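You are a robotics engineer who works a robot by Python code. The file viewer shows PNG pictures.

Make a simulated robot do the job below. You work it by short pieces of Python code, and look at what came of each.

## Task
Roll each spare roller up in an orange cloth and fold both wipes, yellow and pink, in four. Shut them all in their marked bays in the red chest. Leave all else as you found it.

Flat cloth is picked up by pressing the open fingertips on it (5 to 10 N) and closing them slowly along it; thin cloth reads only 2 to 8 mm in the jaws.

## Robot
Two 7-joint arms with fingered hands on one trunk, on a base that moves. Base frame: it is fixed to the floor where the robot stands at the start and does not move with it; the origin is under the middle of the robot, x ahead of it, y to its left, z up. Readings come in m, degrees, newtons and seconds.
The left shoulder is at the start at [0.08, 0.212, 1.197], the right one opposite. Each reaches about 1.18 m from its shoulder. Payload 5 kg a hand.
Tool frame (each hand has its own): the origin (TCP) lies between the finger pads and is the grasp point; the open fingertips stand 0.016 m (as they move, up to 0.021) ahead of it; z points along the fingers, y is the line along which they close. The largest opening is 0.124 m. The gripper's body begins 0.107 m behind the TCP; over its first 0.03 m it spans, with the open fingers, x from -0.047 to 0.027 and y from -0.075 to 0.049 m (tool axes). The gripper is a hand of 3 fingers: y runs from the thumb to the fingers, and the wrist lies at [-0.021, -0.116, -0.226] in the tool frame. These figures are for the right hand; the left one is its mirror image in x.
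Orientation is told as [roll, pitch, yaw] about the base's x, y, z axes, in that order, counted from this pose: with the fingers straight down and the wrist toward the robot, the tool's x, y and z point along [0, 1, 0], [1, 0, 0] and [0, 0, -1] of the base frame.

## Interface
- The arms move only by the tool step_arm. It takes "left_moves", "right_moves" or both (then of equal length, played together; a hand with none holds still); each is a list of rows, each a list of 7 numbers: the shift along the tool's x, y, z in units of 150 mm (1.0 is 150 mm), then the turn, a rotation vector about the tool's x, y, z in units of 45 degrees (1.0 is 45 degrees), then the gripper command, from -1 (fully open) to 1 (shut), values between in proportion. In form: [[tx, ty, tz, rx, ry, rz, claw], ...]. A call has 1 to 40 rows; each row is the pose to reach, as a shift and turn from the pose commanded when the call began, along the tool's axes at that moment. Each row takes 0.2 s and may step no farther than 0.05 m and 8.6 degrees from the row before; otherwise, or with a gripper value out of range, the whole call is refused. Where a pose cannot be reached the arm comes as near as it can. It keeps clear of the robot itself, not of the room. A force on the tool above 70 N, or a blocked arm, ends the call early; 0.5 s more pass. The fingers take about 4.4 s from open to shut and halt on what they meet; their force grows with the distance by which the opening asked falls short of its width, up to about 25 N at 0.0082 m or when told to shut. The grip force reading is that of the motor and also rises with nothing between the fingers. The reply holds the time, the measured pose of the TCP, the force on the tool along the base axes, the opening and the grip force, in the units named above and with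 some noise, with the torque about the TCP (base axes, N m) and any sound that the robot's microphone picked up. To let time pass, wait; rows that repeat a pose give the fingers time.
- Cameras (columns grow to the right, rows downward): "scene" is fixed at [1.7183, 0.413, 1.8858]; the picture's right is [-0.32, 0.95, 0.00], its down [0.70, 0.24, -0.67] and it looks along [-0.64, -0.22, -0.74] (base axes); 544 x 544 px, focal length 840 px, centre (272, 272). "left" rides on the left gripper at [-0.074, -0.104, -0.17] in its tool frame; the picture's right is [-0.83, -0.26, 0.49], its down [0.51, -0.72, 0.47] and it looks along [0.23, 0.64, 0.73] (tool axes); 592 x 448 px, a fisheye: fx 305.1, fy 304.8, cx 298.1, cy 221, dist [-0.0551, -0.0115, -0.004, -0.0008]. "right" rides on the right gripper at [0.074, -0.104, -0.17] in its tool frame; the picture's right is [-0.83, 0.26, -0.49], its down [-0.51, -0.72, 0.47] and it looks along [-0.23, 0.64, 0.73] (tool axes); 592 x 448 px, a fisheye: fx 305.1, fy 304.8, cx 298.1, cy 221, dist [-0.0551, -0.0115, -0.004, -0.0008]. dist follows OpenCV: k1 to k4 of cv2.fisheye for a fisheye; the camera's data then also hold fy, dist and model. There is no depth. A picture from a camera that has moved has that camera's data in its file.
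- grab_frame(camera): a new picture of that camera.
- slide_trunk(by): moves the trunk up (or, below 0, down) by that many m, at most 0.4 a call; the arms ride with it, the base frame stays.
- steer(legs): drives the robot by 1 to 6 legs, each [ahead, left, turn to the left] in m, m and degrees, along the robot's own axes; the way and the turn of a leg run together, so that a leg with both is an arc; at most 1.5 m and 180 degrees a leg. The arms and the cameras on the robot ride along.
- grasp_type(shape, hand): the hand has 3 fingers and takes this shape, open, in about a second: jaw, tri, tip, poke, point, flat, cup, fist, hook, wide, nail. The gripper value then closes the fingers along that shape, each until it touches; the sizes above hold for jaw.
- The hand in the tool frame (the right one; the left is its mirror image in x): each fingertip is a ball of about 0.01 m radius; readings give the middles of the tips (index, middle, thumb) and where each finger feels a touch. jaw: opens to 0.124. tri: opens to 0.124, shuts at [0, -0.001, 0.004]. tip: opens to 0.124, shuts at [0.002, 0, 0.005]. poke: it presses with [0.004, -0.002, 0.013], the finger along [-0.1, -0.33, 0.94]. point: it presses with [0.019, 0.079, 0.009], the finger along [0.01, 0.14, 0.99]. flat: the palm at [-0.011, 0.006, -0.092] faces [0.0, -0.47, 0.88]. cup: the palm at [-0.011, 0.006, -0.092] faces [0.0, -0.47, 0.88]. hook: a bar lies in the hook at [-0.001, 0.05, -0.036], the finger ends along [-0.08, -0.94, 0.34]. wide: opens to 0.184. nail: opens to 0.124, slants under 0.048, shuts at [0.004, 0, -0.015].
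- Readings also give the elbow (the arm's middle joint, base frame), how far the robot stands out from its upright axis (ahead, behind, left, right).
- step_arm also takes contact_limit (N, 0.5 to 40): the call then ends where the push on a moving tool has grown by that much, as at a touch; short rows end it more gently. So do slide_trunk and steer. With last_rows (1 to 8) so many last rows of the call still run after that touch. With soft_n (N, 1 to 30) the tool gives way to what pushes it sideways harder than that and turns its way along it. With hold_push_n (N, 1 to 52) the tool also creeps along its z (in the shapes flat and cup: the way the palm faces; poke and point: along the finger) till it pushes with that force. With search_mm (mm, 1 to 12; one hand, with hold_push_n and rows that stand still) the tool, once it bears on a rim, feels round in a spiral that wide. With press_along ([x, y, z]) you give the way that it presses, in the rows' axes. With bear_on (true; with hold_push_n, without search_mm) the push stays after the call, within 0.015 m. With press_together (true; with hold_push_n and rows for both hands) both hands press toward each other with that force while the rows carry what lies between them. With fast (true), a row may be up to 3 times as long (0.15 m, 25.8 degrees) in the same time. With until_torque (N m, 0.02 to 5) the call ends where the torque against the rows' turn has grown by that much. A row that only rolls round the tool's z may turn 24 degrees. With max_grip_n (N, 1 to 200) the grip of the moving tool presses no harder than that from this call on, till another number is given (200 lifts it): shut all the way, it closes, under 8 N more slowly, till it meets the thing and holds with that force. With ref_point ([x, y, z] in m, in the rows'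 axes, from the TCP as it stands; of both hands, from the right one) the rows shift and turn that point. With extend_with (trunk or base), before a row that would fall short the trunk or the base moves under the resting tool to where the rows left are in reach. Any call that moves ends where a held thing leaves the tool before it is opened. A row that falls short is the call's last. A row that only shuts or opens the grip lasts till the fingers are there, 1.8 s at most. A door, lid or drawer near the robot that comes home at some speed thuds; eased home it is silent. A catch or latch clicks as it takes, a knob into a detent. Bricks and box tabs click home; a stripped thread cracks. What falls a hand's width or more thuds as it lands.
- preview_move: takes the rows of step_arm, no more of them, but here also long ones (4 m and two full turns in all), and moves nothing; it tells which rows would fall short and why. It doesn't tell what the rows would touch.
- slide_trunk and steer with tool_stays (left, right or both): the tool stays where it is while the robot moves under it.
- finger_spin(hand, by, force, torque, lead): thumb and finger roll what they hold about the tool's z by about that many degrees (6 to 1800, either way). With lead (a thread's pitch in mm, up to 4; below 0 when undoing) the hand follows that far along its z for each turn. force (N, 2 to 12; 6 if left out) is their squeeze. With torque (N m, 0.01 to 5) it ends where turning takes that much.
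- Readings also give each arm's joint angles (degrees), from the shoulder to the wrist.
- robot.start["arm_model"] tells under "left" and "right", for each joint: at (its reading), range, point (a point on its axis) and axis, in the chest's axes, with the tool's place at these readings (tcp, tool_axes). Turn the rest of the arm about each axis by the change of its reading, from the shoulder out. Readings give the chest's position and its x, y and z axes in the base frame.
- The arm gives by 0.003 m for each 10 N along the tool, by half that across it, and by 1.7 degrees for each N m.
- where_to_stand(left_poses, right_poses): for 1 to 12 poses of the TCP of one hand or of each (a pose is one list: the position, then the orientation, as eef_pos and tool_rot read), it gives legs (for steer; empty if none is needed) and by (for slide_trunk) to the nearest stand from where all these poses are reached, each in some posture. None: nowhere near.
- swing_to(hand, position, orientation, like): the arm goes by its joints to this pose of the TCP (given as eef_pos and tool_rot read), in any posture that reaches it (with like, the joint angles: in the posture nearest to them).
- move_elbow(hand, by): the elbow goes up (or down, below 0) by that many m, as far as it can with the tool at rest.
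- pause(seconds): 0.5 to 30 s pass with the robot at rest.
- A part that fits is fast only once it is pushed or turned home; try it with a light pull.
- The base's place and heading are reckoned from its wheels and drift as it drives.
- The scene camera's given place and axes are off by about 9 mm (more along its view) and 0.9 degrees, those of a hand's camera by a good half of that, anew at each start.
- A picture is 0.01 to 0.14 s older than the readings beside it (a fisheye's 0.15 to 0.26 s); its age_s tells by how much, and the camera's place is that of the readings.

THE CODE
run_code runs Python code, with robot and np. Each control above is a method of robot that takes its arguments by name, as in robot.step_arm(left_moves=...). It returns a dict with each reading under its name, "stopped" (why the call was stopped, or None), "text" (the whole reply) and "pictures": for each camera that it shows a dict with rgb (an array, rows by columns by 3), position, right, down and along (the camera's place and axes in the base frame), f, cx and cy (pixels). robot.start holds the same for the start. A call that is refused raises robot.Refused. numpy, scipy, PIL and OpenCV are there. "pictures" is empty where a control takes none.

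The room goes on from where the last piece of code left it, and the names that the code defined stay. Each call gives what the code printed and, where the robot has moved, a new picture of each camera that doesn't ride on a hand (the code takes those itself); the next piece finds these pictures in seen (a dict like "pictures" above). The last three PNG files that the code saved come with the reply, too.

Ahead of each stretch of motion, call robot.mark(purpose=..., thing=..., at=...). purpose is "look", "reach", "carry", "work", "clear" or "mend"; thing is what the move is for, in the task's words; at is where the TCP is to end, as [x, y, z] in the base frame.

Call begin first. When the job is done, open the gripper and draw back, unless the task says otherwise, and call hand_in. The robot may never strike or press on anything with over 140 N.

Request:
begin()

```text
The code runs in /workdir/runs/start0.
t: 0.0
left_eef_pos: [0.7186, 0.4246, 1.0123]
left_tool_rot: [0.0, -0.3, 0.2]
left_ft_force: [0.0, 0.0, 0.0]
left_wrist_torque: [0.0, 0.0, 0.0]
left_grip_width: 0.1236
left_gripper_force: 0.0
left_shape: jaw
left_fingertips: [[-0.0088, 0.0706, 0.0039], [0.0161, 0.0709, 0.0045], [0.0001, -0.0716, 0.0026]]
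left_joint angles: [66.4, 22.5, 14.0, 112.3, 24.3, -114.7, -3.8]
left_elbow: [0.3672, 0.403, 0.8631]
right_eef_pos: [0.7363, -0.315, 1.0073]
right_tool_rot: [-0.2, -0.1, -0.4]
right_ft_force: [0.0, 0.0, 0.0]
right_wrist_torque: [0.0, 0.0, 0.0]
right_grip_width: 0.1236
right_gripper_force: 0.0
right_shape: jaw
right_fingertips: [[0.009, 0.0715, 0.0045], [-0.0165, 0.0718, 0.0044], [-0.0002, -0.0715, 0.0016]]
right_joint angles: [84.1, 58.2, -39.7, 115.2, -126.0, 87.1, -138.0]
right_elbow: [0.3158, -0.6061, 1.059]
trunk travel left (down, up): [-0.392, 0.172]
robot x, y, heading: [-0.0004, 0.0, -0.0]
stands out: [0.83, 0.27, 0.51, 0.7]
chest position: [0.0628, 0.0, 1.2069]
chest axes: [[0.8639, 0.0, -0.5036], [0.0, 1.0, 0.0], [0.5036, 0.0, 0.8639]]
at 0 s; pictures: scene
```

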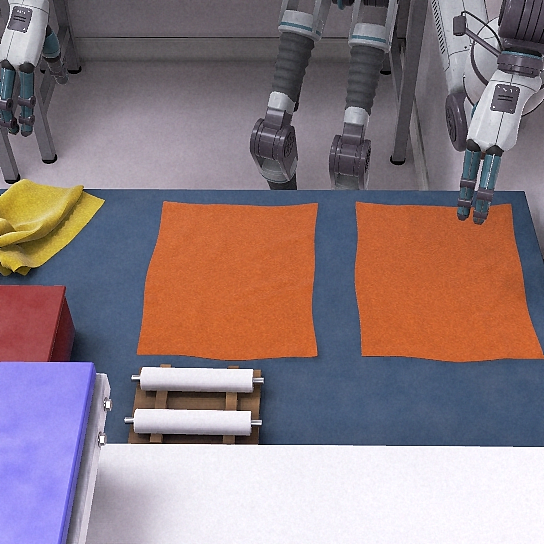

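```python
import numpy as np, cv2
from PIL import Image
print(robot.start.keys())
for k,v in robot.start.items():
    if k not in('pictures','text'): print(k, v)
sc=robot.start['pictures']['scene']
print({k:v for k,v in sc.items() if k!='rgb'})
L=robot.grab_frame(camera='left'); R=robot.grab_frame(camera='right')
print(L.keys()); print(L['text'])
for n,r in(('left',L),('right',R)):
    p=r['pictures'][n]; print({k:v for k,v in p.items() if k!='rgb'})
    Image.fromarray(p['rgb']).resize((1184,896),Image.LANCZOS).save(f'{n}0.png')
Image.fromarray(sc['rgb']).resize((1088,1088),Image.LANCZOS).save('scene0.png')
```

```text
dict_keys(['stopped', 'text', 't', 'left_eef_pos', 'left_tool_rot', 'left_ft_force', 'left_wrist_torque', 'left_grip_width', 'left_gripper_force', 'left_shape', 'left_fingertips', 'left_joint angles', 'left_elbow', 'right_eef_pos', 'right_tool_rot', 'right_ft_force', 'right_wrist_torque', 'right_grip_width', 'right_gripper_force', 'right_shape', 'right_fingertips', 'right_joint angles', 'right_elbow', 'trunk travel left (down, up)', 'robot x, y, heading', 'stands out', 'chest position', 'chest axes', 'pictures', 'arm_model'])
stopped None
t 0.0
left_eef_pos [0.7186, 0.4246, 1.0123]
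left_tool_rot [0.0, -0.3, 0.2]
left_ft_force [0.0, 0.0, 0.0]
left_wrist_torque [0.0, 0.0, 0.0]
left_grip_width 0.1236
left_gripper_force 0.0
left_shape jaw
left_fingertips [[-0.0088, 0.0706, 0.0039], [0.0161, 0.0709, 0.0045], [0.0001, -0.0716, 0.0026]]
left_joint angles [66.4, 22.5, 14.0, 112.3, 24.3, -114.7, -3.8]
left_elbow [0.3672, 0.403, 0.8631]
right_eef_pos [0.7363, -0.315, 1.0073]
right_tool_rot [-0.2, -0.1, -0.4]
right_ft_force [0.0, 0.0, 0.0]
right_wrist_torque [0.0, 0.0, 0.0]
right_grip_width 0.1236
right_gripper_force 0.0
right_shape jaw
right_fingertips [[0.009, 0.0715, 0.0045], [-0.0165, 0.0718, 0.0044], [-0.0002, -0.0715, 0.0016]]
right_joint angles [84.1, 58.2, -39.7, 115.2, -126.0, 87.1, -138.0]
right_elbow [0.3158, -0.6061, 1.059]
trunk travel left (down, up) [-0.392, 0.172]
robot x, y, heading [-0.0004, 0.0, -0.0]
stands out [0.83, 0.27, 0.51, 0.7]
chest position [0.0628, 0.0, 1.2069]
chest axes [[0.8639, 0.0, -0.5036], [0.0, 1.0, 0.0], [0.5036, 0.0, 0.8639]]
arm_model {'left': {'at': [66.45, 22.5, 13.95, 112.32, 24.3, -114.72, -3.78], 'range': [[-66.0, 170.0], [-23.0, 147.0], [-147.0, 147.0], [2.0, 144.0], [-164.0, 164.0], [-115.0, 115.0], [-172.0, 172.0]], 'point': [[0.02, 0.1279, 0.0], [0.02, 0.2117, 0.0], [0.1415, 0.2666, -0.053], [0.4361, 0.4028, -0.1433], [0.4625, 0.4271, -0.002], [0.4502, 0.4454, 0.2975], [0.501, 0.4455, 0.2765]], 'axis': [[0.0, -1.0, 0.0], [0.3995, 0.0, 0.9167], [-0.8469, -0.3827, 0.3691], [0.4368, -0.8966, 0.0727], [0.0411, -0.0608, -0.9973], [0.0283, -0.9977, 0.062], [-0.9245, -0.0026, 0.3813]], 'slides': [False, False, False, False, False, False, False], 'tcp': [0.6647, 0.4246, 0.1623], 'tool_axes': [[-0.0032, 1.0, -0.0011], [0.8609, 0.0034, 0.5088], [0.5088, 0.0007, -0.8609]]}, 'right': {'at': [84.13, 58.19, -39.67, 115.16,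 -126.04, 87.12, -137.98], 'range': [[-66.0, 170.0], [-23.0, 147.0], [-147.0, 147.0], [2.0, 144.0], [-164.0, 164.0], [-115.0, 115.0], [-172.0, 172.0]], 'point': [[0.02, -0.128, 0.0], [0.02, -0.2117, 0.0], [0.0952, -0.3337, -0.0077], [0.293, -0.6062, -0.0003], [0.3671, -0.5346, 0.1029], [0.4682, -0.3347, 0.3028], [0.519, -0.3351, 0.2817]], 'axis': [[0.0, -1.0, 0.0], [-0.1022, 0.0, -0.9948], [0.5243, -0.8498, -0.0539], [-0.5855, -0.4057, 0.7019], [0.3368, 0.6658, 0.6658], [-0.2519, 0.745, -0.6177], [0.9231, -0.0068, -0.3846]], 'slides': [False, False, False, False, False, False, False], 'tcp': [0.6823, -0.3149, 0.1669], 'tool_axes': [[0.0075, 1.0, 0.0003], [0.8627, -0.0067, 0.5057], [0.5057, -0.0035, -0.8627]]}}
{'position': array([1.7183, 0.413 , 1.8858]), 'right': array([-0.3216,  0.9469,  0.    ]), 'down': array([ 0.7009,  0.2381, -0.6724]), 'along': array([-0.6366, -0.2163, -0.7402]), 'f': 839.8, 'cx': 272.0, 'cy': 272.0, 'age_s': 0.116}
dict_keys(['stopped', 'text', 'taken', 'pictures'])
taken
{'position': array([0.6139, 0.3498, 1.1819]), 'right': array([-0.2572, -0.8297, -0.4955]), 'down': array([-0.7203,  0.5065, -0.4739]), 'along': array([ 0.6442,  0.235 , -0.7279]), 'f': 305.1, 'cx': 298.1, 'cy': 221.0, 'fy': 304.8, 'dist': array([-0.0551, -0.0115, -0.004 , -0.0008]), 'model': 'fisheye', 'age_s': 0.239}
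{'position': array([ 0.6326, -0.2395,  1.1764]), 'right': array([ 0.2547, -0.8312,  0.4942]), 'down': array([-0.7247, -0.5024, -0.4716]), 'along': array([ 0.6403, -0.2381, -0.7303]), 'f': 305.1, 'cx': 298.1, 'cy': 221.0, 'fy': 304.8, 'dist': array([-0.0551, -0.0115, -0.004 , -0.0008]), 'model': 'fisheye', 'age_s': 0.18}
at 0 s; pictures: left0.png, right0.png, scene0.png
```

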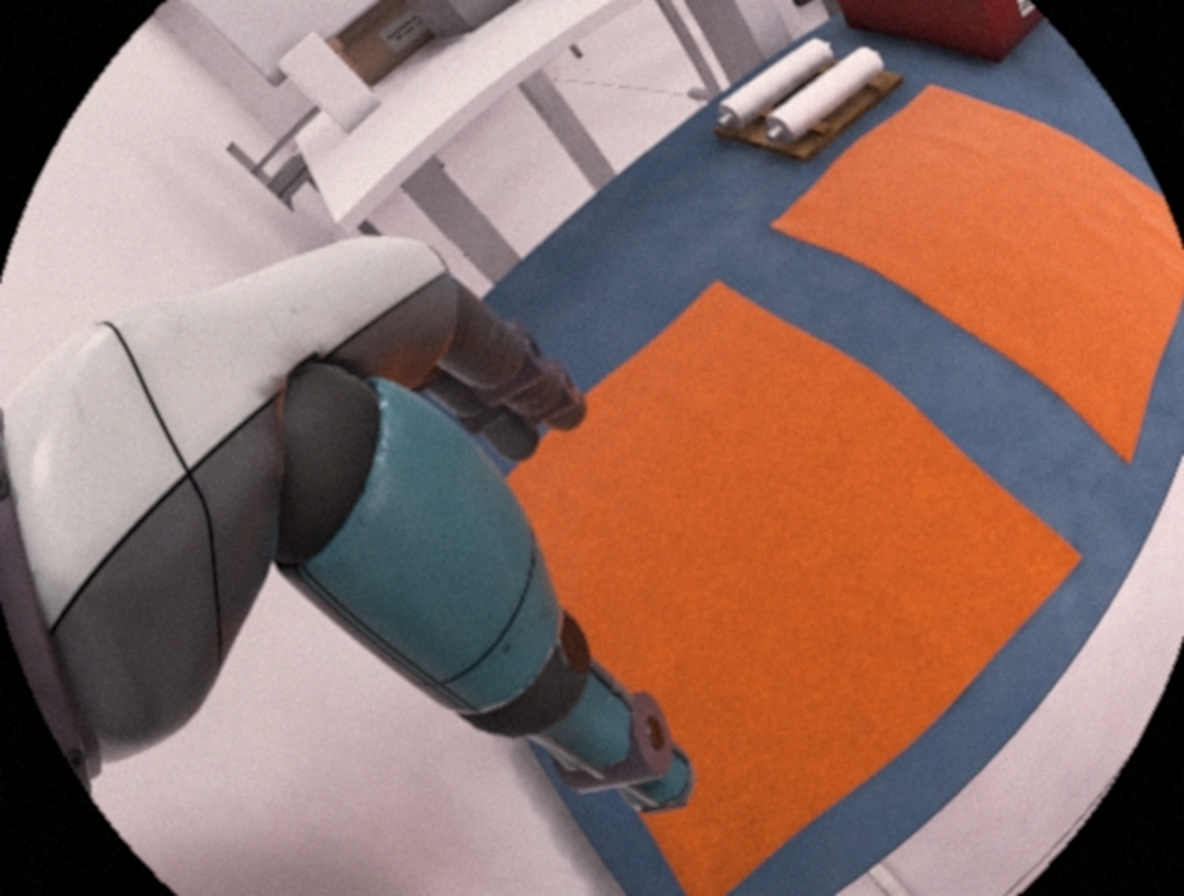

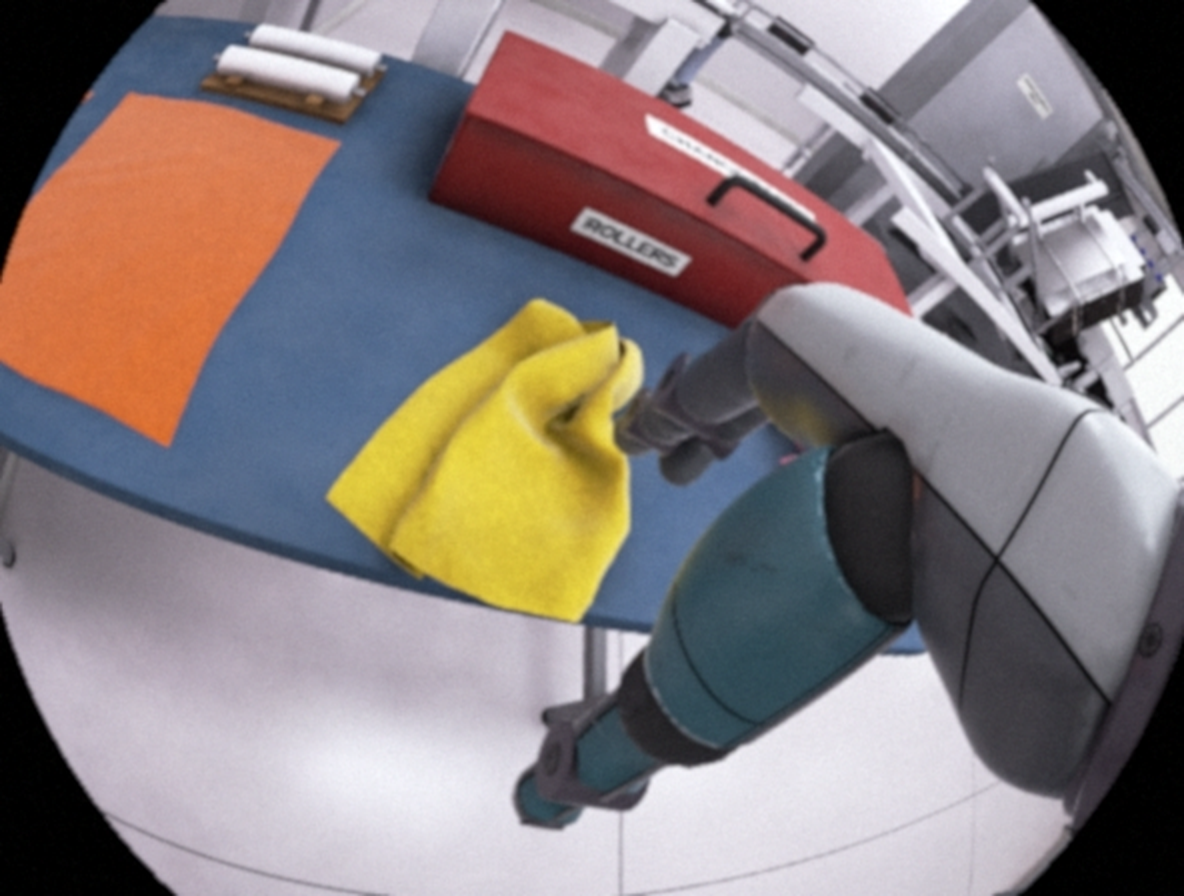

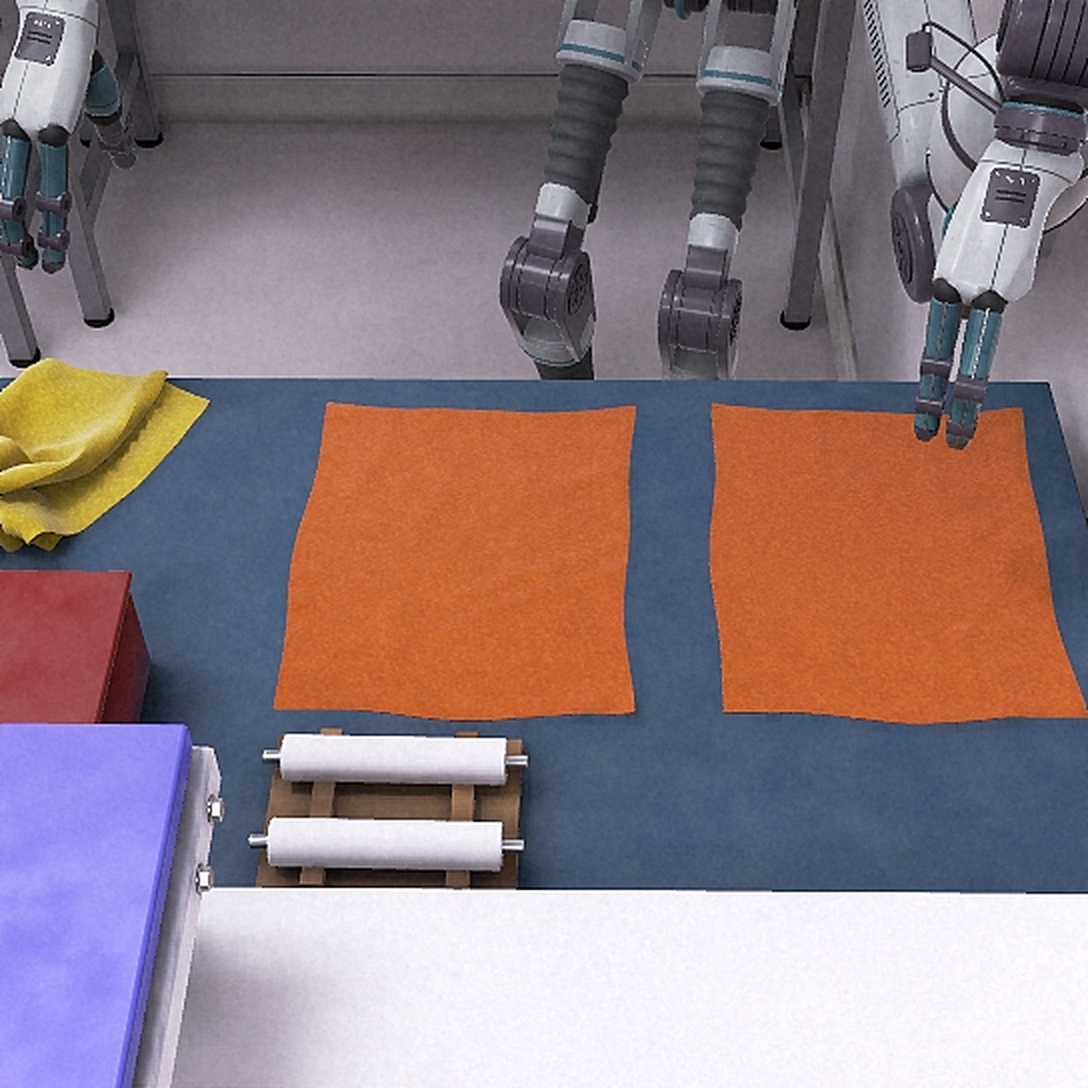

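```python
from scipy.spatial.transform import Rotation as Rot
np.set_printoptions(precision=4,suppress=True,linewidth=160)
def ray(p,u,v):
    if p.get('model')=='fisheye':
        K=np.array([[p['f'],0,p['cx']],[0,p['fy'],p['cy']],[0,0,1.]])
        xd=(u-p['cx'])/p['f']; yd=(v-p['cy'])/p['fy']; td=np.hypot(xd,yd); k=p['dist']; th=td
        for _ in range(30):
            fv=th*(1+k[0]*th**2+k[1]*th**4+k[2]*th**6+k[3]*th**8)-td
            df=1+3*k[0]*th**2+5*k[1]*th**4+7*k[2]*th**6+9*k[3]*th**8
            th-=fv/df
        s=np.sin(th)/max(td,1e-9)
        d=np.array([xd*s,yd*s,np.cos(th)])
    else:
        d=np.array([(u-p['cx'])/p['f'],(v-p['cy'])/p['f'],1.])
    w=d[0]*np.array(p['right'])+d[1]*np.array(p['down'])+d[2]*np.array(p['along'])
    return np.array(p['position']),w/np.linalg.norm(w)
def proj(p,X):
    X=np.asarray(X,float); q=X-p['position']
    x=q@np.array(p['right']);y=q@np.array(p['down']);z=q@np.array(p['along'])
    if p.get('model')=='fisheye':
        r=np.hypot(x,y); th=np.arctan2(r,z);k=p['dist']
        td=th*(1+k[0]*th**2+k[1]*th**4+k[2]*th**6+k[3]*th**8)
        td=np.where(th<1.45,td,10)
        s=td/np.maximum(r,1e-9)
        return np.stack([p['cx']+p['f']*x*s,p['cy']+p['fy']*y*s],-1)
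    return np.stack([p['cx']+p['f']*x/z,p['cy']+p['f']*y/z],-1)
def onz(p,u,v,z):
    o,d=ray(p,u,v); return o+d*(z-o[2])/d[2]
def tri(*obs):
    A=np.zeros((3,3));b=np.zeros(3);rs=[]
    for p,u,v in obs:
        o,d=ray(p,u,v);M=np.eye(3)-np.outer(d,d);A+=M;b+=M@o;rs.append((o,M))
    X=np.linalg.solve(A,b);return X,[round(float(np.linalg.norm(M@(X-o))),4) for o,M in rs]
S0=robot.start['pictures']['scene'];L0=L['pictures']['left'];R0=R['pictures']['right']
h=lambda p,u,v:(p,u/2-.25,v/2-.25)
print('c1 far left',tri(h(S0,635,712),h(L0,771,226)))
print('c1 near left',tri(h(S0,636,406),h(L0,1131,463)))
print('c1 far right',tri(h(S0,275,709),h(L0,930,85),h(R0,342,143)))
print('c1 far left',tri(h(S0,635,712),h(L0,771,226),h(R0,131,93)))
print('c1 near right',tri(h(S0,327,402),h(R0,170,446)))
print('c2 far right',tri(h(S0,723,711),h(L0,718,280)))
print('c2 near right',tri(h(S0,711,404),h(L0,1082,556)))
print('yellow corner',tri(h(S0,210,400),h(R0,327,497)))
print('chest top near left',tri(h(S0,131,573),h(R0,466,113)))
print('chest bottom near left',tri(h(S0,151,660),h(R0,430,198)))
print('roller1 left',tri(h(S0,527,761),h(L0,772,137),h(R0,214,59)))
print('roller2 left',tri(h(S0,523,846),h(L0,722,122),h(R0,246,35)))
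print('roller1 right',tri(h(S0,263,755),h(R0,363,93)))
print('roller2 right',tri(h(S0,249,841),h(R0,386,68)))
```

```text
c1 far left (array([0.9878, 0.244 , 0.8734]), [0.0084, 0.0084])
c1 near left (array([0.6698, 0.1499, 0.8699]), [0.0106, 0.0106])
c1 far right (array([ 1.0682, -0.0177,  0.8615]), [0.008, 0.01, 0.007])
c1 far left (array([0.9873, 0.2415, 0.8668]), [0.0083, 0.0109, 0.0067])
c1 near right (array([ 0.7426, -0.1162,  0.8714]), [0.0056, 0.0056])
c2 far right (array([0.9645, 0.3063, 0.8733]), [0.0087, 0.0087])
c2 near right (array([0.6484, 0.2138, 0.8737]), [0.0115, 0.0115])
yellow corner (array([ 0.7724, -0.2126,  0.8693]), [0.0085, 0.0085])
chest top near left (array([ 1.0432, -0.1318,  0.9571]), [0.0053, 0.0053])
chest bottom near left (array([ 1.0496, -0.1322,  0.8623]), [0.0037, 0.0037])
roller1 left (array([1.0682, 0.1838, 0.8881]), [0.0073, 0.0103, 0.0074])
roller2 left (array([1.1361, 0.2038, 0.8892]), [0.0065, 0.01, 0.0076])
roller1 right (array([ 1.1159, -0.0019,  0.8853]), [0.0043, 0.0043])
roller2 right (array([1.1851, 0.0184, 0.8845]), [0.003, 0.003])
at 0 s; pictures: none, as the robot has not moved
```

```python
ZT=0.865
a=onz(S0,100,189.3,ZT); b=onz(S0,523,191,ZT); print(a,b,np.degrees(np.arctan2(-(b-a)[0],(b-a)[1])))
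TH=np.radians(18.9)
def setframe(th):
    global TH,EX,EY,RT
    TH=th;EX=np.array([np.cos(th),np.sin(th),0]);EY=np.array([-np.sin(th),np.cos(th),0]);RT=np.stack([EX,EY,[0,0,1]],1)
setframe(TH)
T2B=lambda p:np.asarray(p,float)@RT.T
B2T=lambda p:np.asarray(p,float)@RT
def ortho(p,xr,yr,z=None,res=0.001,grid=0.05,name=None):
    z=ZT if z is None else z
    xs=np.arange(xr[1],xr[0],-res);ys=np.arange(yr[1],yr[0],-res)
    X,Y=np.meshgrid(xs,ys,indexing='ij')
    P=T2B(np.stack([X,Y,np.full_like(X,z)],-1))
    uv=proj(p,P).astype(np.float32)
    im=cv2.remap(np.ascontiguousarray(p['rgb']),uv[...,0],uv[...,1],cv2.INTER_CUBIC)
    if grid:
        ov=im.copy()
        for x in np.arange(np.ceil(xr[0]/grid)*grid,xr[1],grid):
            r=int(round((xr[1]-x)/res));cv2.line(ov,(0,r),(im.shape[1],r),(255,255,255),1)
        for y in np.arange(np.ceil(yr[0]/grid)*grid,yr[1],grid):
            c=int(round((yr[1]-y)/res));cv2.line(ov,(c,0),(c,im.shape[0]),(255,255,255),1)
        im=cv2.addWeighted(im,.75,ov,.25,0)
        for x in np.arange(np.ceil(xr[0]/grid)*grid,xr[1],grid):
            r=int(round((xr[1]-x)/res));cv2.putText(im,f'{x:.2f}',(2,r-2),0,.4,(0,255,0),1)
        for y in np.arange(np.ceil(yr[0]/grid)*grid,yr[1],grid):
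            c=int(round((yr[1]-y)/res));cv2.putText(im,f'{y:.2f}',(c-16,12),0,.4,(0,255,0),1)
    if name: Image.fromarray(im).save(name)
    return im
ortho(S0,(0.55,1.35),(-0.75,0.4),name='a.png')
ortho(R0,(0.55,1.35),(-1.3,0.0),name='b.png')
ortho(L0,(0.55,1.35),(-0.6,0.5),name='c.png');
print(B2T(robot.start['left_eef_pos']),B2T(robot.start['right_eef_pos']))
```

```text
[ 0.7493 -0.2438  0.865 ] [0.5086 0.4791 0.865 ] 18.417904599494456
[0.8174 0.1689 1.0123] [ 0.5946 -0.5365  1.0073]
at 0 s; pictures: a.png, b.png, c.png
```

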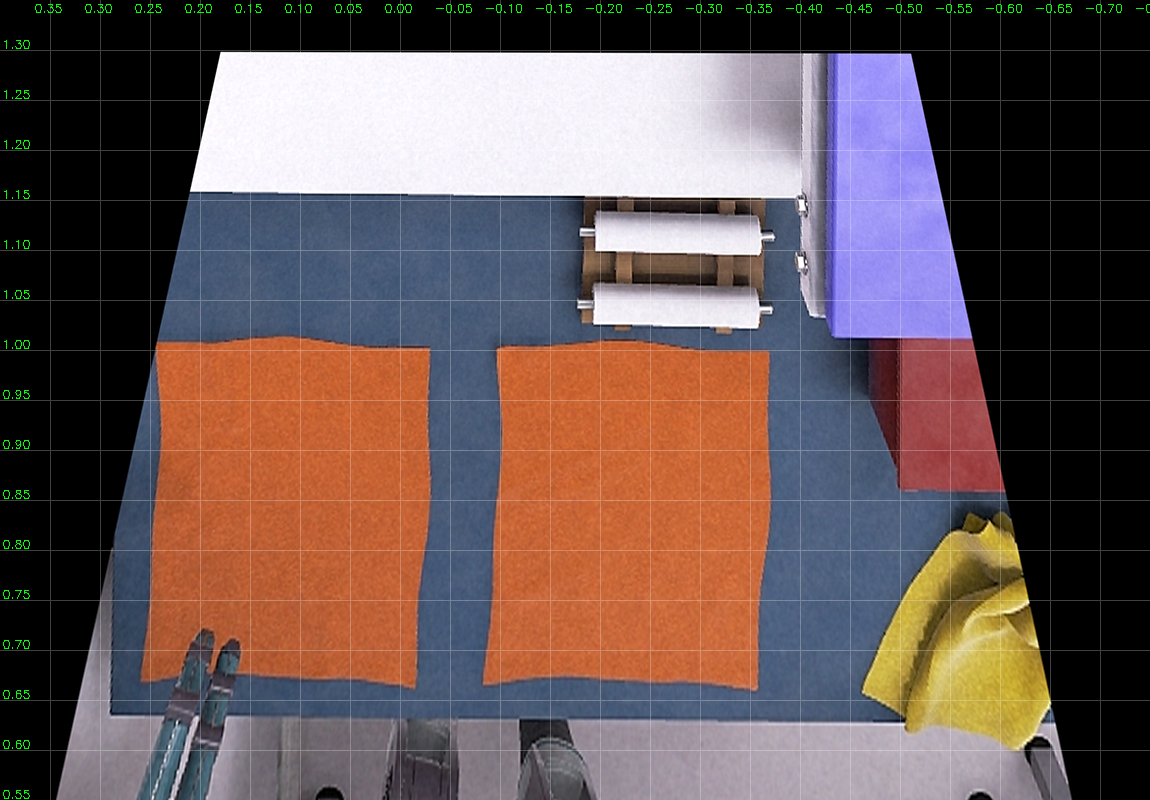

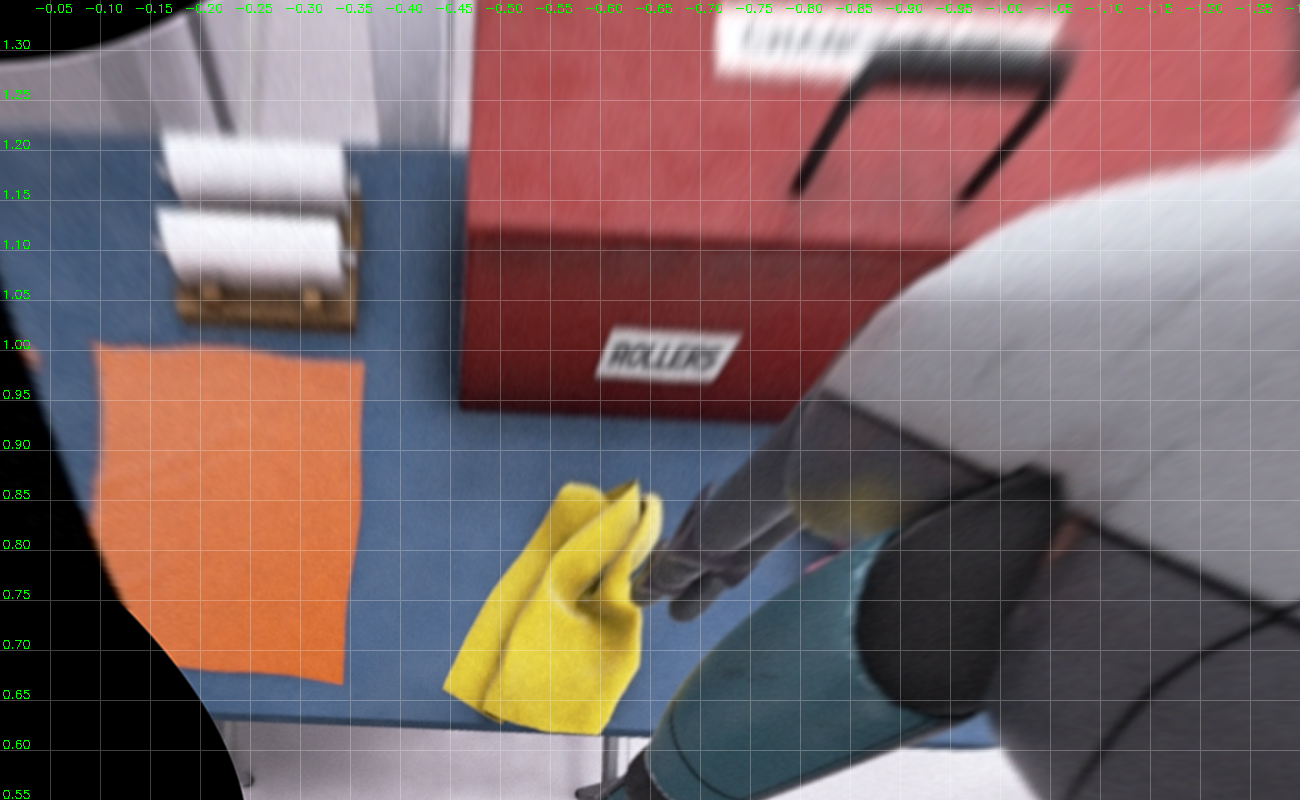

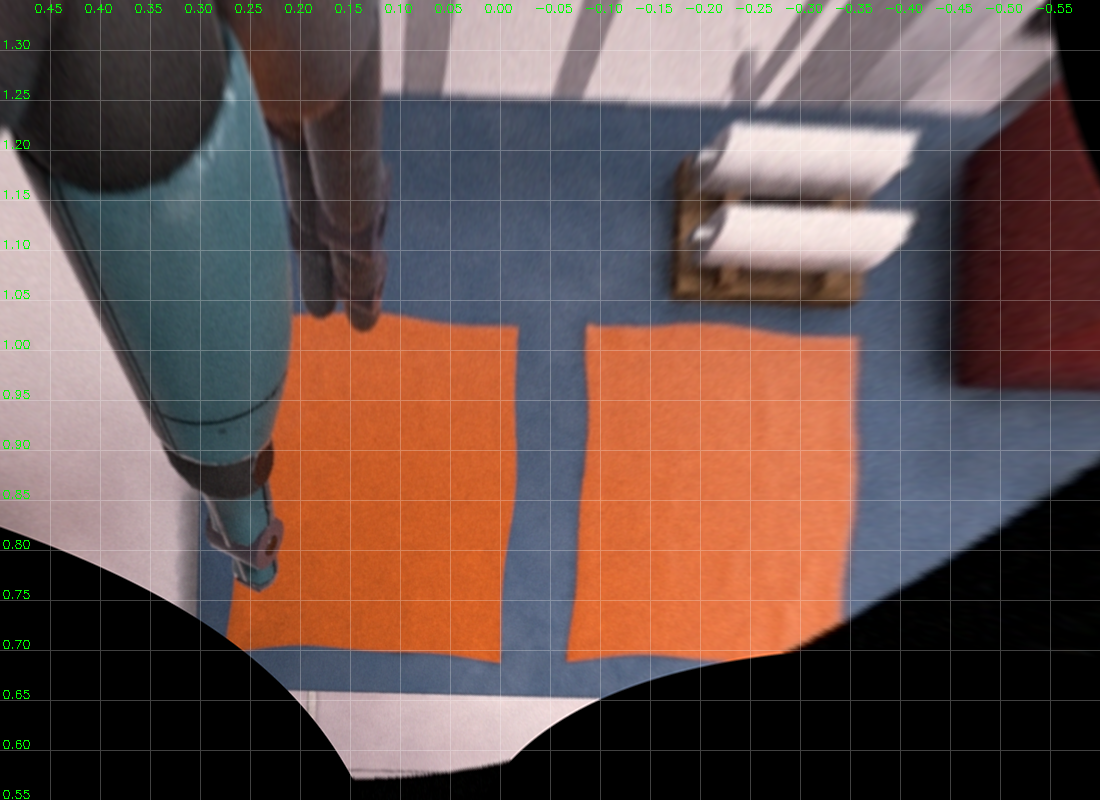

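```python
for n,(u,v) in dict(leg1=(98,322),leg2=(25,362),leg3=(150,143),legL=(795,325),legL2=(772,146),wall=(400,122),wall2=(700,122),lw=(865,370),lw2=(830,200)).items():
    print(n,B2T(onz(S0,u/2,v/2,0)))
for n,(u,v) in dict(a=(622,850),b=(622,690),c=(100,815),d=(400,893),e=(1040,830),f=(595,715),g=(8,560)).items():
    print('R',n,B2T(onz(R0,u/2,v/2,0)))
ortho(R0,(-0.3,1.3),(-1.8,0.4),z=0,res=0.002,grid=0.2,name='a.png')
def crop(p,box,s,name):
    im=Image.fromarray(p['rgb']).crop(box).resize(((box[2]-box[0])*s,(box[3]-box[1])*s),Image.BICUBIC); im.save(name); return im
crop(S0,(110,340,290,460),6,'b.png')
crop(R0,(200,0,480,260),4,'c.png')
```

```text
leg1 [-0.4724 -0.9295 -0.    ]
leg2 [-0.3693 -1.0341  0.    ]
leg3 [-1.0047 -0.9225 -0.    ]
legL [-0.4615  0.2712  0.    ]
legL2 [-0.9917  0.2813 -0.    ]
wall [-1.0747 -0.4422 -0.    ]
wall2 [-1.0733  0.1474  0.    ]
lw [-0.3458  0.3766  0.    ]
lw2 [-0.8182  0.3732  0.    ]
R a [ 0.3349 -1.1591  0.    ]
R b [ 0.7238 -1.1744  0.    ]
R c [ 0.2468 -0.0339  0.    ]
R d [ 0.245  -0.6686  0.    ]
R e [-0.4019 -3.94    0.    ]
R f [ 0.6624 -1.1023  0.    ]
R g [0.697  0.2614 0.    ]
at 0 s; pictures: a.png, b.png, c.png
```

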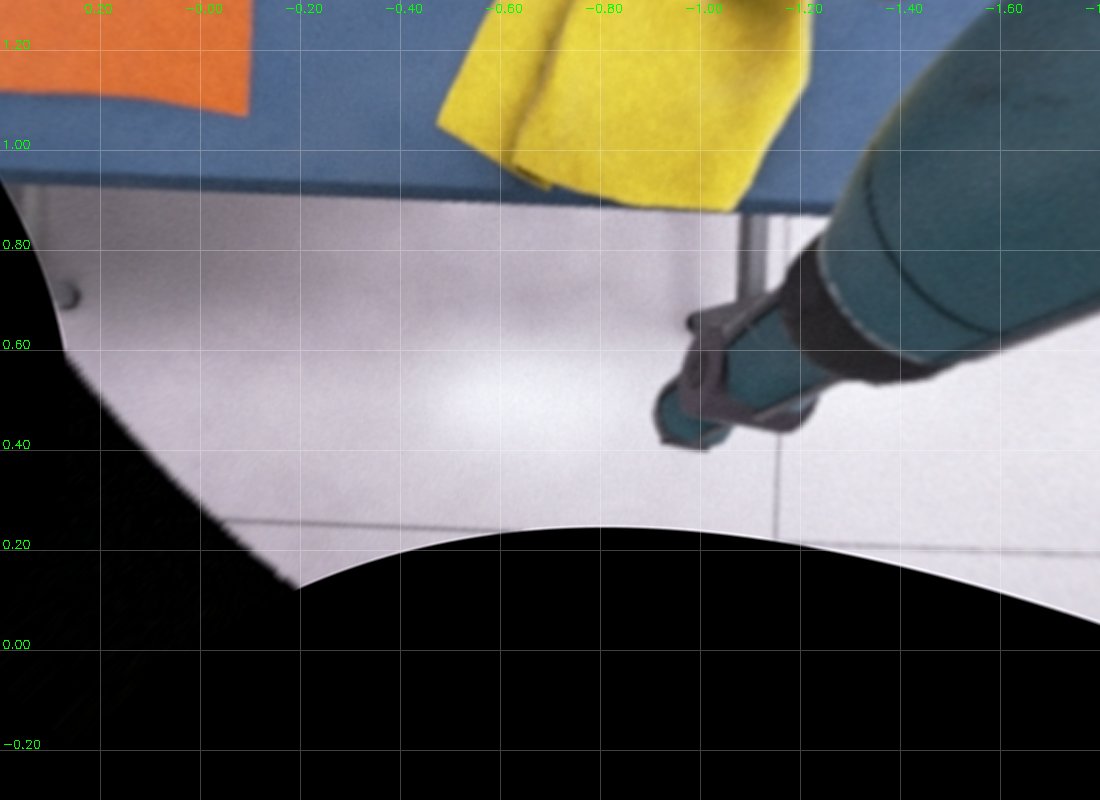

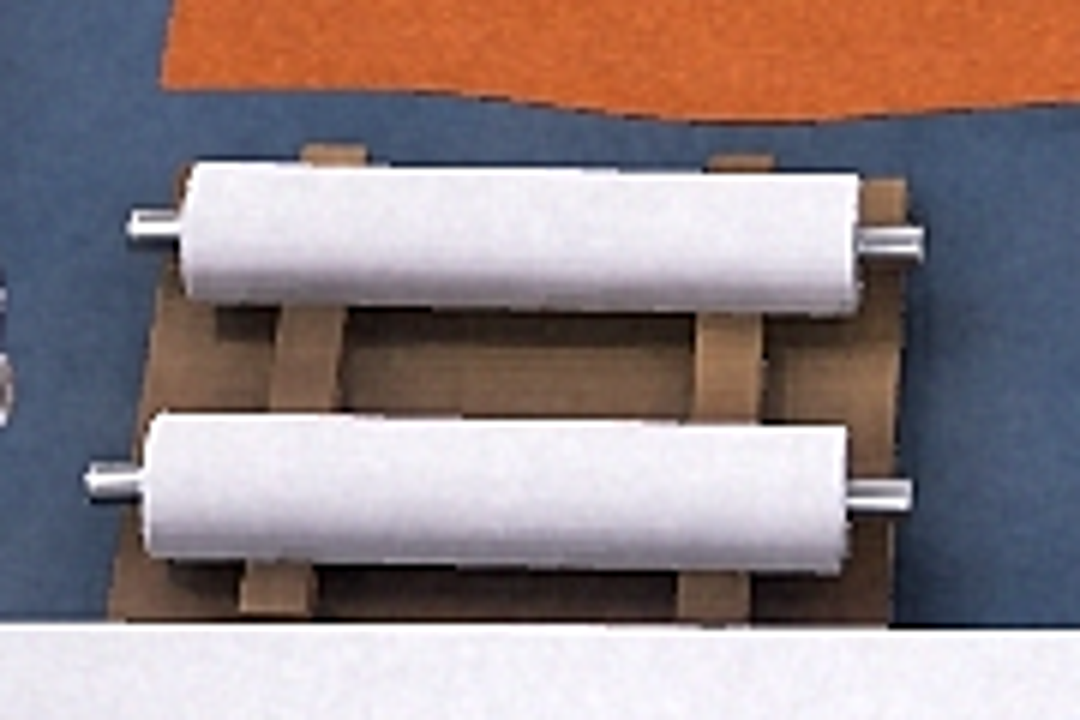

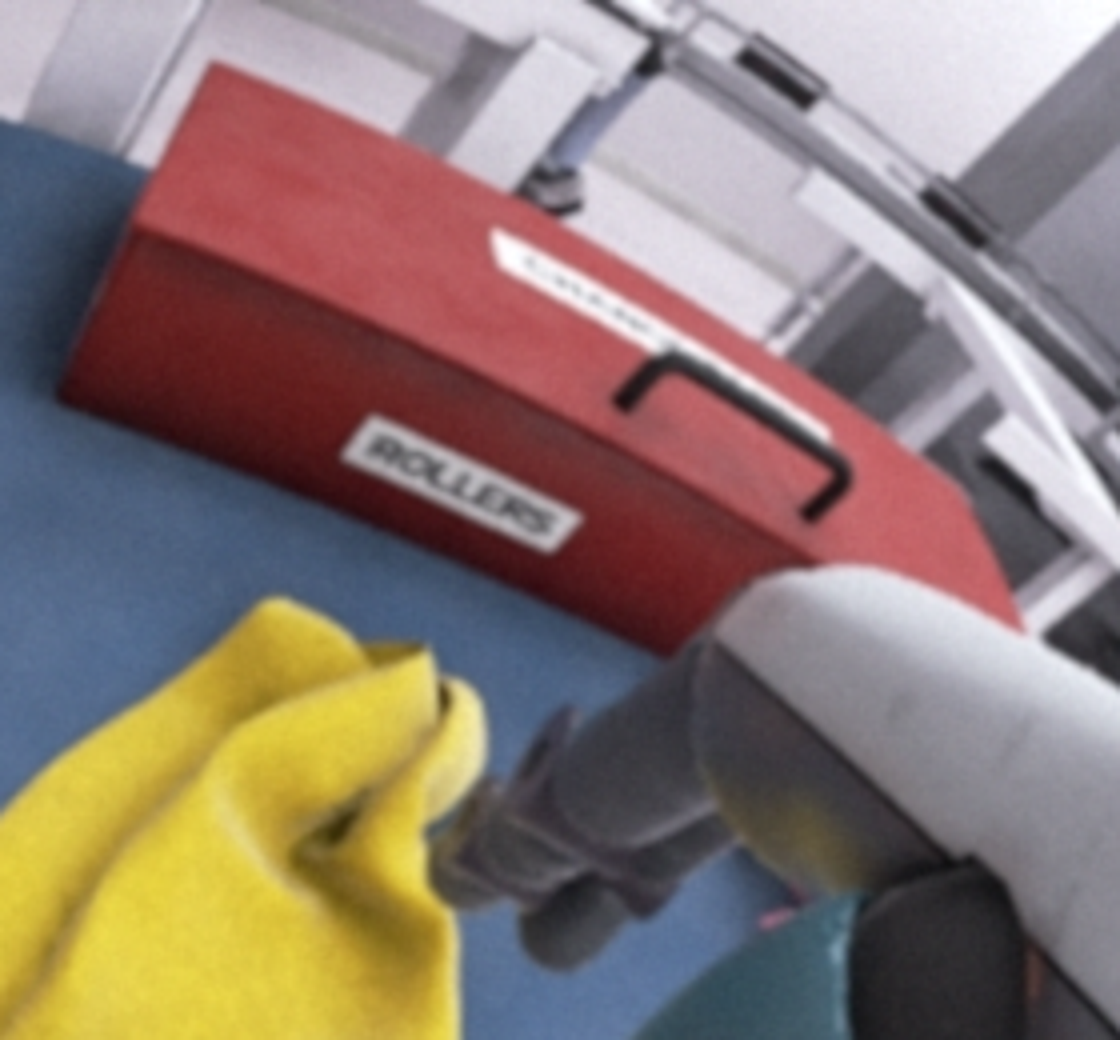

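```python
R00=np.array([[0,1,0],[1,0,0],[0,0,-1.]]).T
def rpy2R(r): return Rot.from_euler('xyz',r,degrees=True).as_matrix()@R00
def R2rpy(R): return Rot.from_matrix(R@R00.T).as_euler('xyz',degrees=True)
AM=robot.start['arm_model']
def fk(hand,q):
    m=AM[hand];Rr=np.eye(3);t=np.zeros(3);pts=[];axs=[]
    for i in range(7):
        p=np.array(m['point'][i]);a=np.array(m['axis'][i]);a=a/np.linalg.norm(a)
        pw=Rr@p+t;aw=Rr@a;pts.append(pw);axs.append(aw)
        Q=Rot.from_rotvec(aw*np.radians(q[i]-m['at'][i])).as_matrix()
        Rr=Q@Rr;t=Q@(t-pw)+pw
    U,_,Vt=np.linalg.svd(np.array(m['tool_axes']).T)
    return Rr@np.array(m['tcp'])+t,Rr@(U@Vt),np.array(pts),np.array(axs)
ST=dict(robot.start)
def chest(st=None):
    st=st or ST;return np.array(st['chest position']),np.array(st['chest axes']).T
for hd in('left','right'):
    c,C=chest();p,Rr,pts,_=fk(hd,ST[hd+'_joint angles']);print(c+C@p,R2rpy(C@Rr));print(B2T(c+pts@C.T))
def P_(x,y,z,yaw=0,pitch=0): return list(T2B([x,y,z]))+[0,pitch,np.degrees(TH)+yaw]
r=robot.where_to_stand(left_poses=[P_(0.69,0.2,0.88),P_(1.14,-0.27,0.9),P_(1.0,0.11,0.9),P_(0.69,-0.12,0.88)],right_poses=[P_(0.69,0.0,0.88),P_(1.07,-0.27,0.9),P_(1.05,-0.92,0.9),P_(1.17,-0.73,1.15)])
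print(r['text'])
```

```text
[0.7186 0.425  1.0118] [ 0.0162 -0.3151  0.2178]
[[0.1172 0.0951 1.1968]
 [0.1443 0.1743 1.1968]
 [0.2361 0.201  1.0898]
 [0.4778 0.2622 0.8632]
 [0.5747 0.2549 0.9719]
 [0.7135 0.2269 1.2367]
 [0.745  0.2163 1.193 ]]
[ 0.7359 -0.3145  1.0069] [-0.2021 -0.0881 -0.3041]
[[ 0.0343 -0.147   1.1968]
 [ 0.0072 -0.2262  1.1968]
 [ 0.0254 -0.3614  1.1523]
 [ 0.1023 -0.6758  1.059 ]
 [ 0.2352 -0.6455  1.1107]
 [ 0.4778 -0.5171  1.2323]
 [ 0.5092 -0.5282  1.1884]]
legs: [[0.525, -0.375, 0.0], [0.0, 0.0, 60.0]]
by: 0.0
at 0 s; pictures: scene
```

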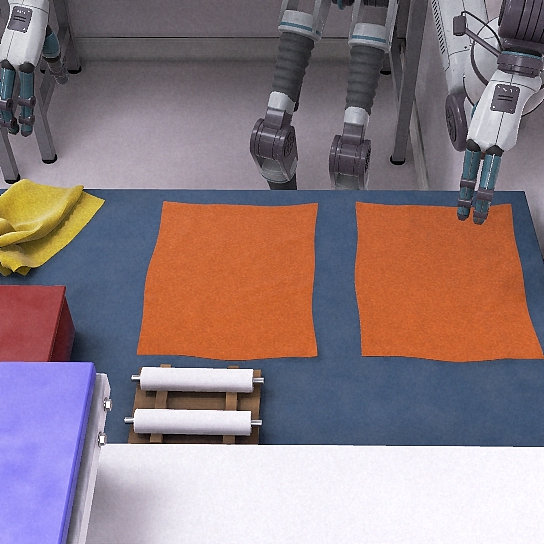

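```python
def upd(r,show=True):
    for k,v in r.items():
        if k not in('pictures',): ST[k]=v
    if show: brief(r)
    return r
def brief(r):
    s=f"t={r.get('t')} stopped={r.get('stopped')}"
    for hd in('left','right'):
        if hd+'_eef_pos' in r:
            rp=np.array(r[hd+'_tool_rot']);Rr=RT.T@rpy2R(rp)
            s+=f"\n {hd}: T{B2T(r[hd+'_eef_pos'])} rpyT{np.round(R2rpy(Rr),1)} F_T{np.round(B2T(r[hd+'_ft_force']),1)} w={r[hd+'_grip_width']} gf={r[hd+'_gripper_force']} elbT{np.round(B2T(r[hd+'_elbow']),3)} q={r[hd+'_joint angles']}"
    known=('_eef_pos','_tool_rot','_ft_force','_wrist_torque','_grip_width','_gripper_force','_shape','_fingertips','_joint angles','_elbow')
    for ln in r['text'].split('\n'):
        k=ln.split(':')[0]
        if k in('t','trunk travel left (down, up)','robot x, y, heading','stands out','chest position','chest axes') or any(k in('left'+x,'right'+x) for x in known): continue
        s+='\n  | '+ln
    print(s)
robot.mark(purpose='reach',thing='work place at the table',at=[0.72,0.42,1.16])
r=upd(robot.slide_trunk(by=0.15));print(r['text'])
def snap(cam):
    return robot.grab_frame(camera=cam)['pictures'][cam]
def save(p,name,s=2):
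    im=Image.fromarray(p['rgb']);im.resize((im.width*s,im.height*s),Image.LANCZOS).save(name)
L1=snap('left');R1=snap('right');ST1=dict(ST);save(L1,'a.png');save(R1,'b.png')
```

```text
t=1.1 stopped=the arm was blocked (no touch is felt); the commanded pose is now the measured one
 left: T[0.8179 0.1683 1.0345] rpyT[  0.2  -0.7 -18.8] F_T[-0.1  0.1 -0.1] w=0.1236 gf=0.0 elbT[0.478 0.276 0.886] q=[65.8, 24.3, 12.5, 112.0, 26.2, -113.9, -1.8]
 right: T[ 0.5943 -0.536   1.0288] rpyT[  0.   -0.5 -19.2] F_T[ 0.2 -0.1 -0.1] w=0.1236 gf=0.0 elbT[ 0.1   -0.678  1.084] q=[85.1, 58.9, -41.6, 114.9, -125.2, 86.2, -137.4]
  | the left forearm leant on something, up to 22 N
  | stops so far: 1
  | stopped: the arm was blocked (no touch is felt); the commanded pose is now the measured one
t: 1.1
left_eef_pos: [0.7193, 0.4242, 1.0345]
left_tool_rot: [0.2, -0.7, 0.1]
left_ft_force: [-0.1, 0.1, -0.1]
left_wrist_torque: [-0.01, -0.02, 0.0]
left_grip_width: 0.1236
left_gripper_force: 0.0
left_shape: jaw
left_fingertips: [[-0.0088, 0.0706, 0.0039], [0.0161, 0.0709, 0.0045], [0.0001, -0.0716, 0.0026]]
left_joint angles: [65.8, 24.3, 12.5, 112.0, 26.2, -113.9, -1.8]
left_elbow: [0.363, 0.416, 0.886]
right_eef_pos: [0.7359, -0.3146, 1.0288]
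right_tool_rot: [0.0, -0.5, -0.3]
right_ft_force: [0.2, 0.0, -0.1]
right_wrist_torque: [0.0, 0.03, 0.0]
right_grip_width: 0.1236
right_gripper_force: 0.0
right_shape: jaw
right_fingertips: [[0.009, 0.0715, 0.0045], [-0.0165, 0.0718, 0.0044], [-0.0002, -0.0715, 0.0016]]
right_joint angles: [85.1, 58.9, -41.6, 114.9, -125.2, 86.2, -137.4]
right_elbow: [0.3141, -0.6089, 1.084]
the left forearm leant on something, up to 22 N
trunk travel left (down, up): [-0.408, 0.156]
robot x, y, heading: [-0.0004, 0.0001, -0.0]
stands out: [0.83, 0.27, 0.51, 0.7]
chest position: [0.0596, -0.0003, 1.222]
chest axes: [[0.8729, 0.0, -0.4879], [0.0, 1.0, 0.0001], [0.4879, -0.0001, 0.8729]]
stops so far: 1
stopped: the arm was blocked (no touch is felt); the commanded pose is now the measured one
at 1 s; pictures: scene, a.png, b.png
```

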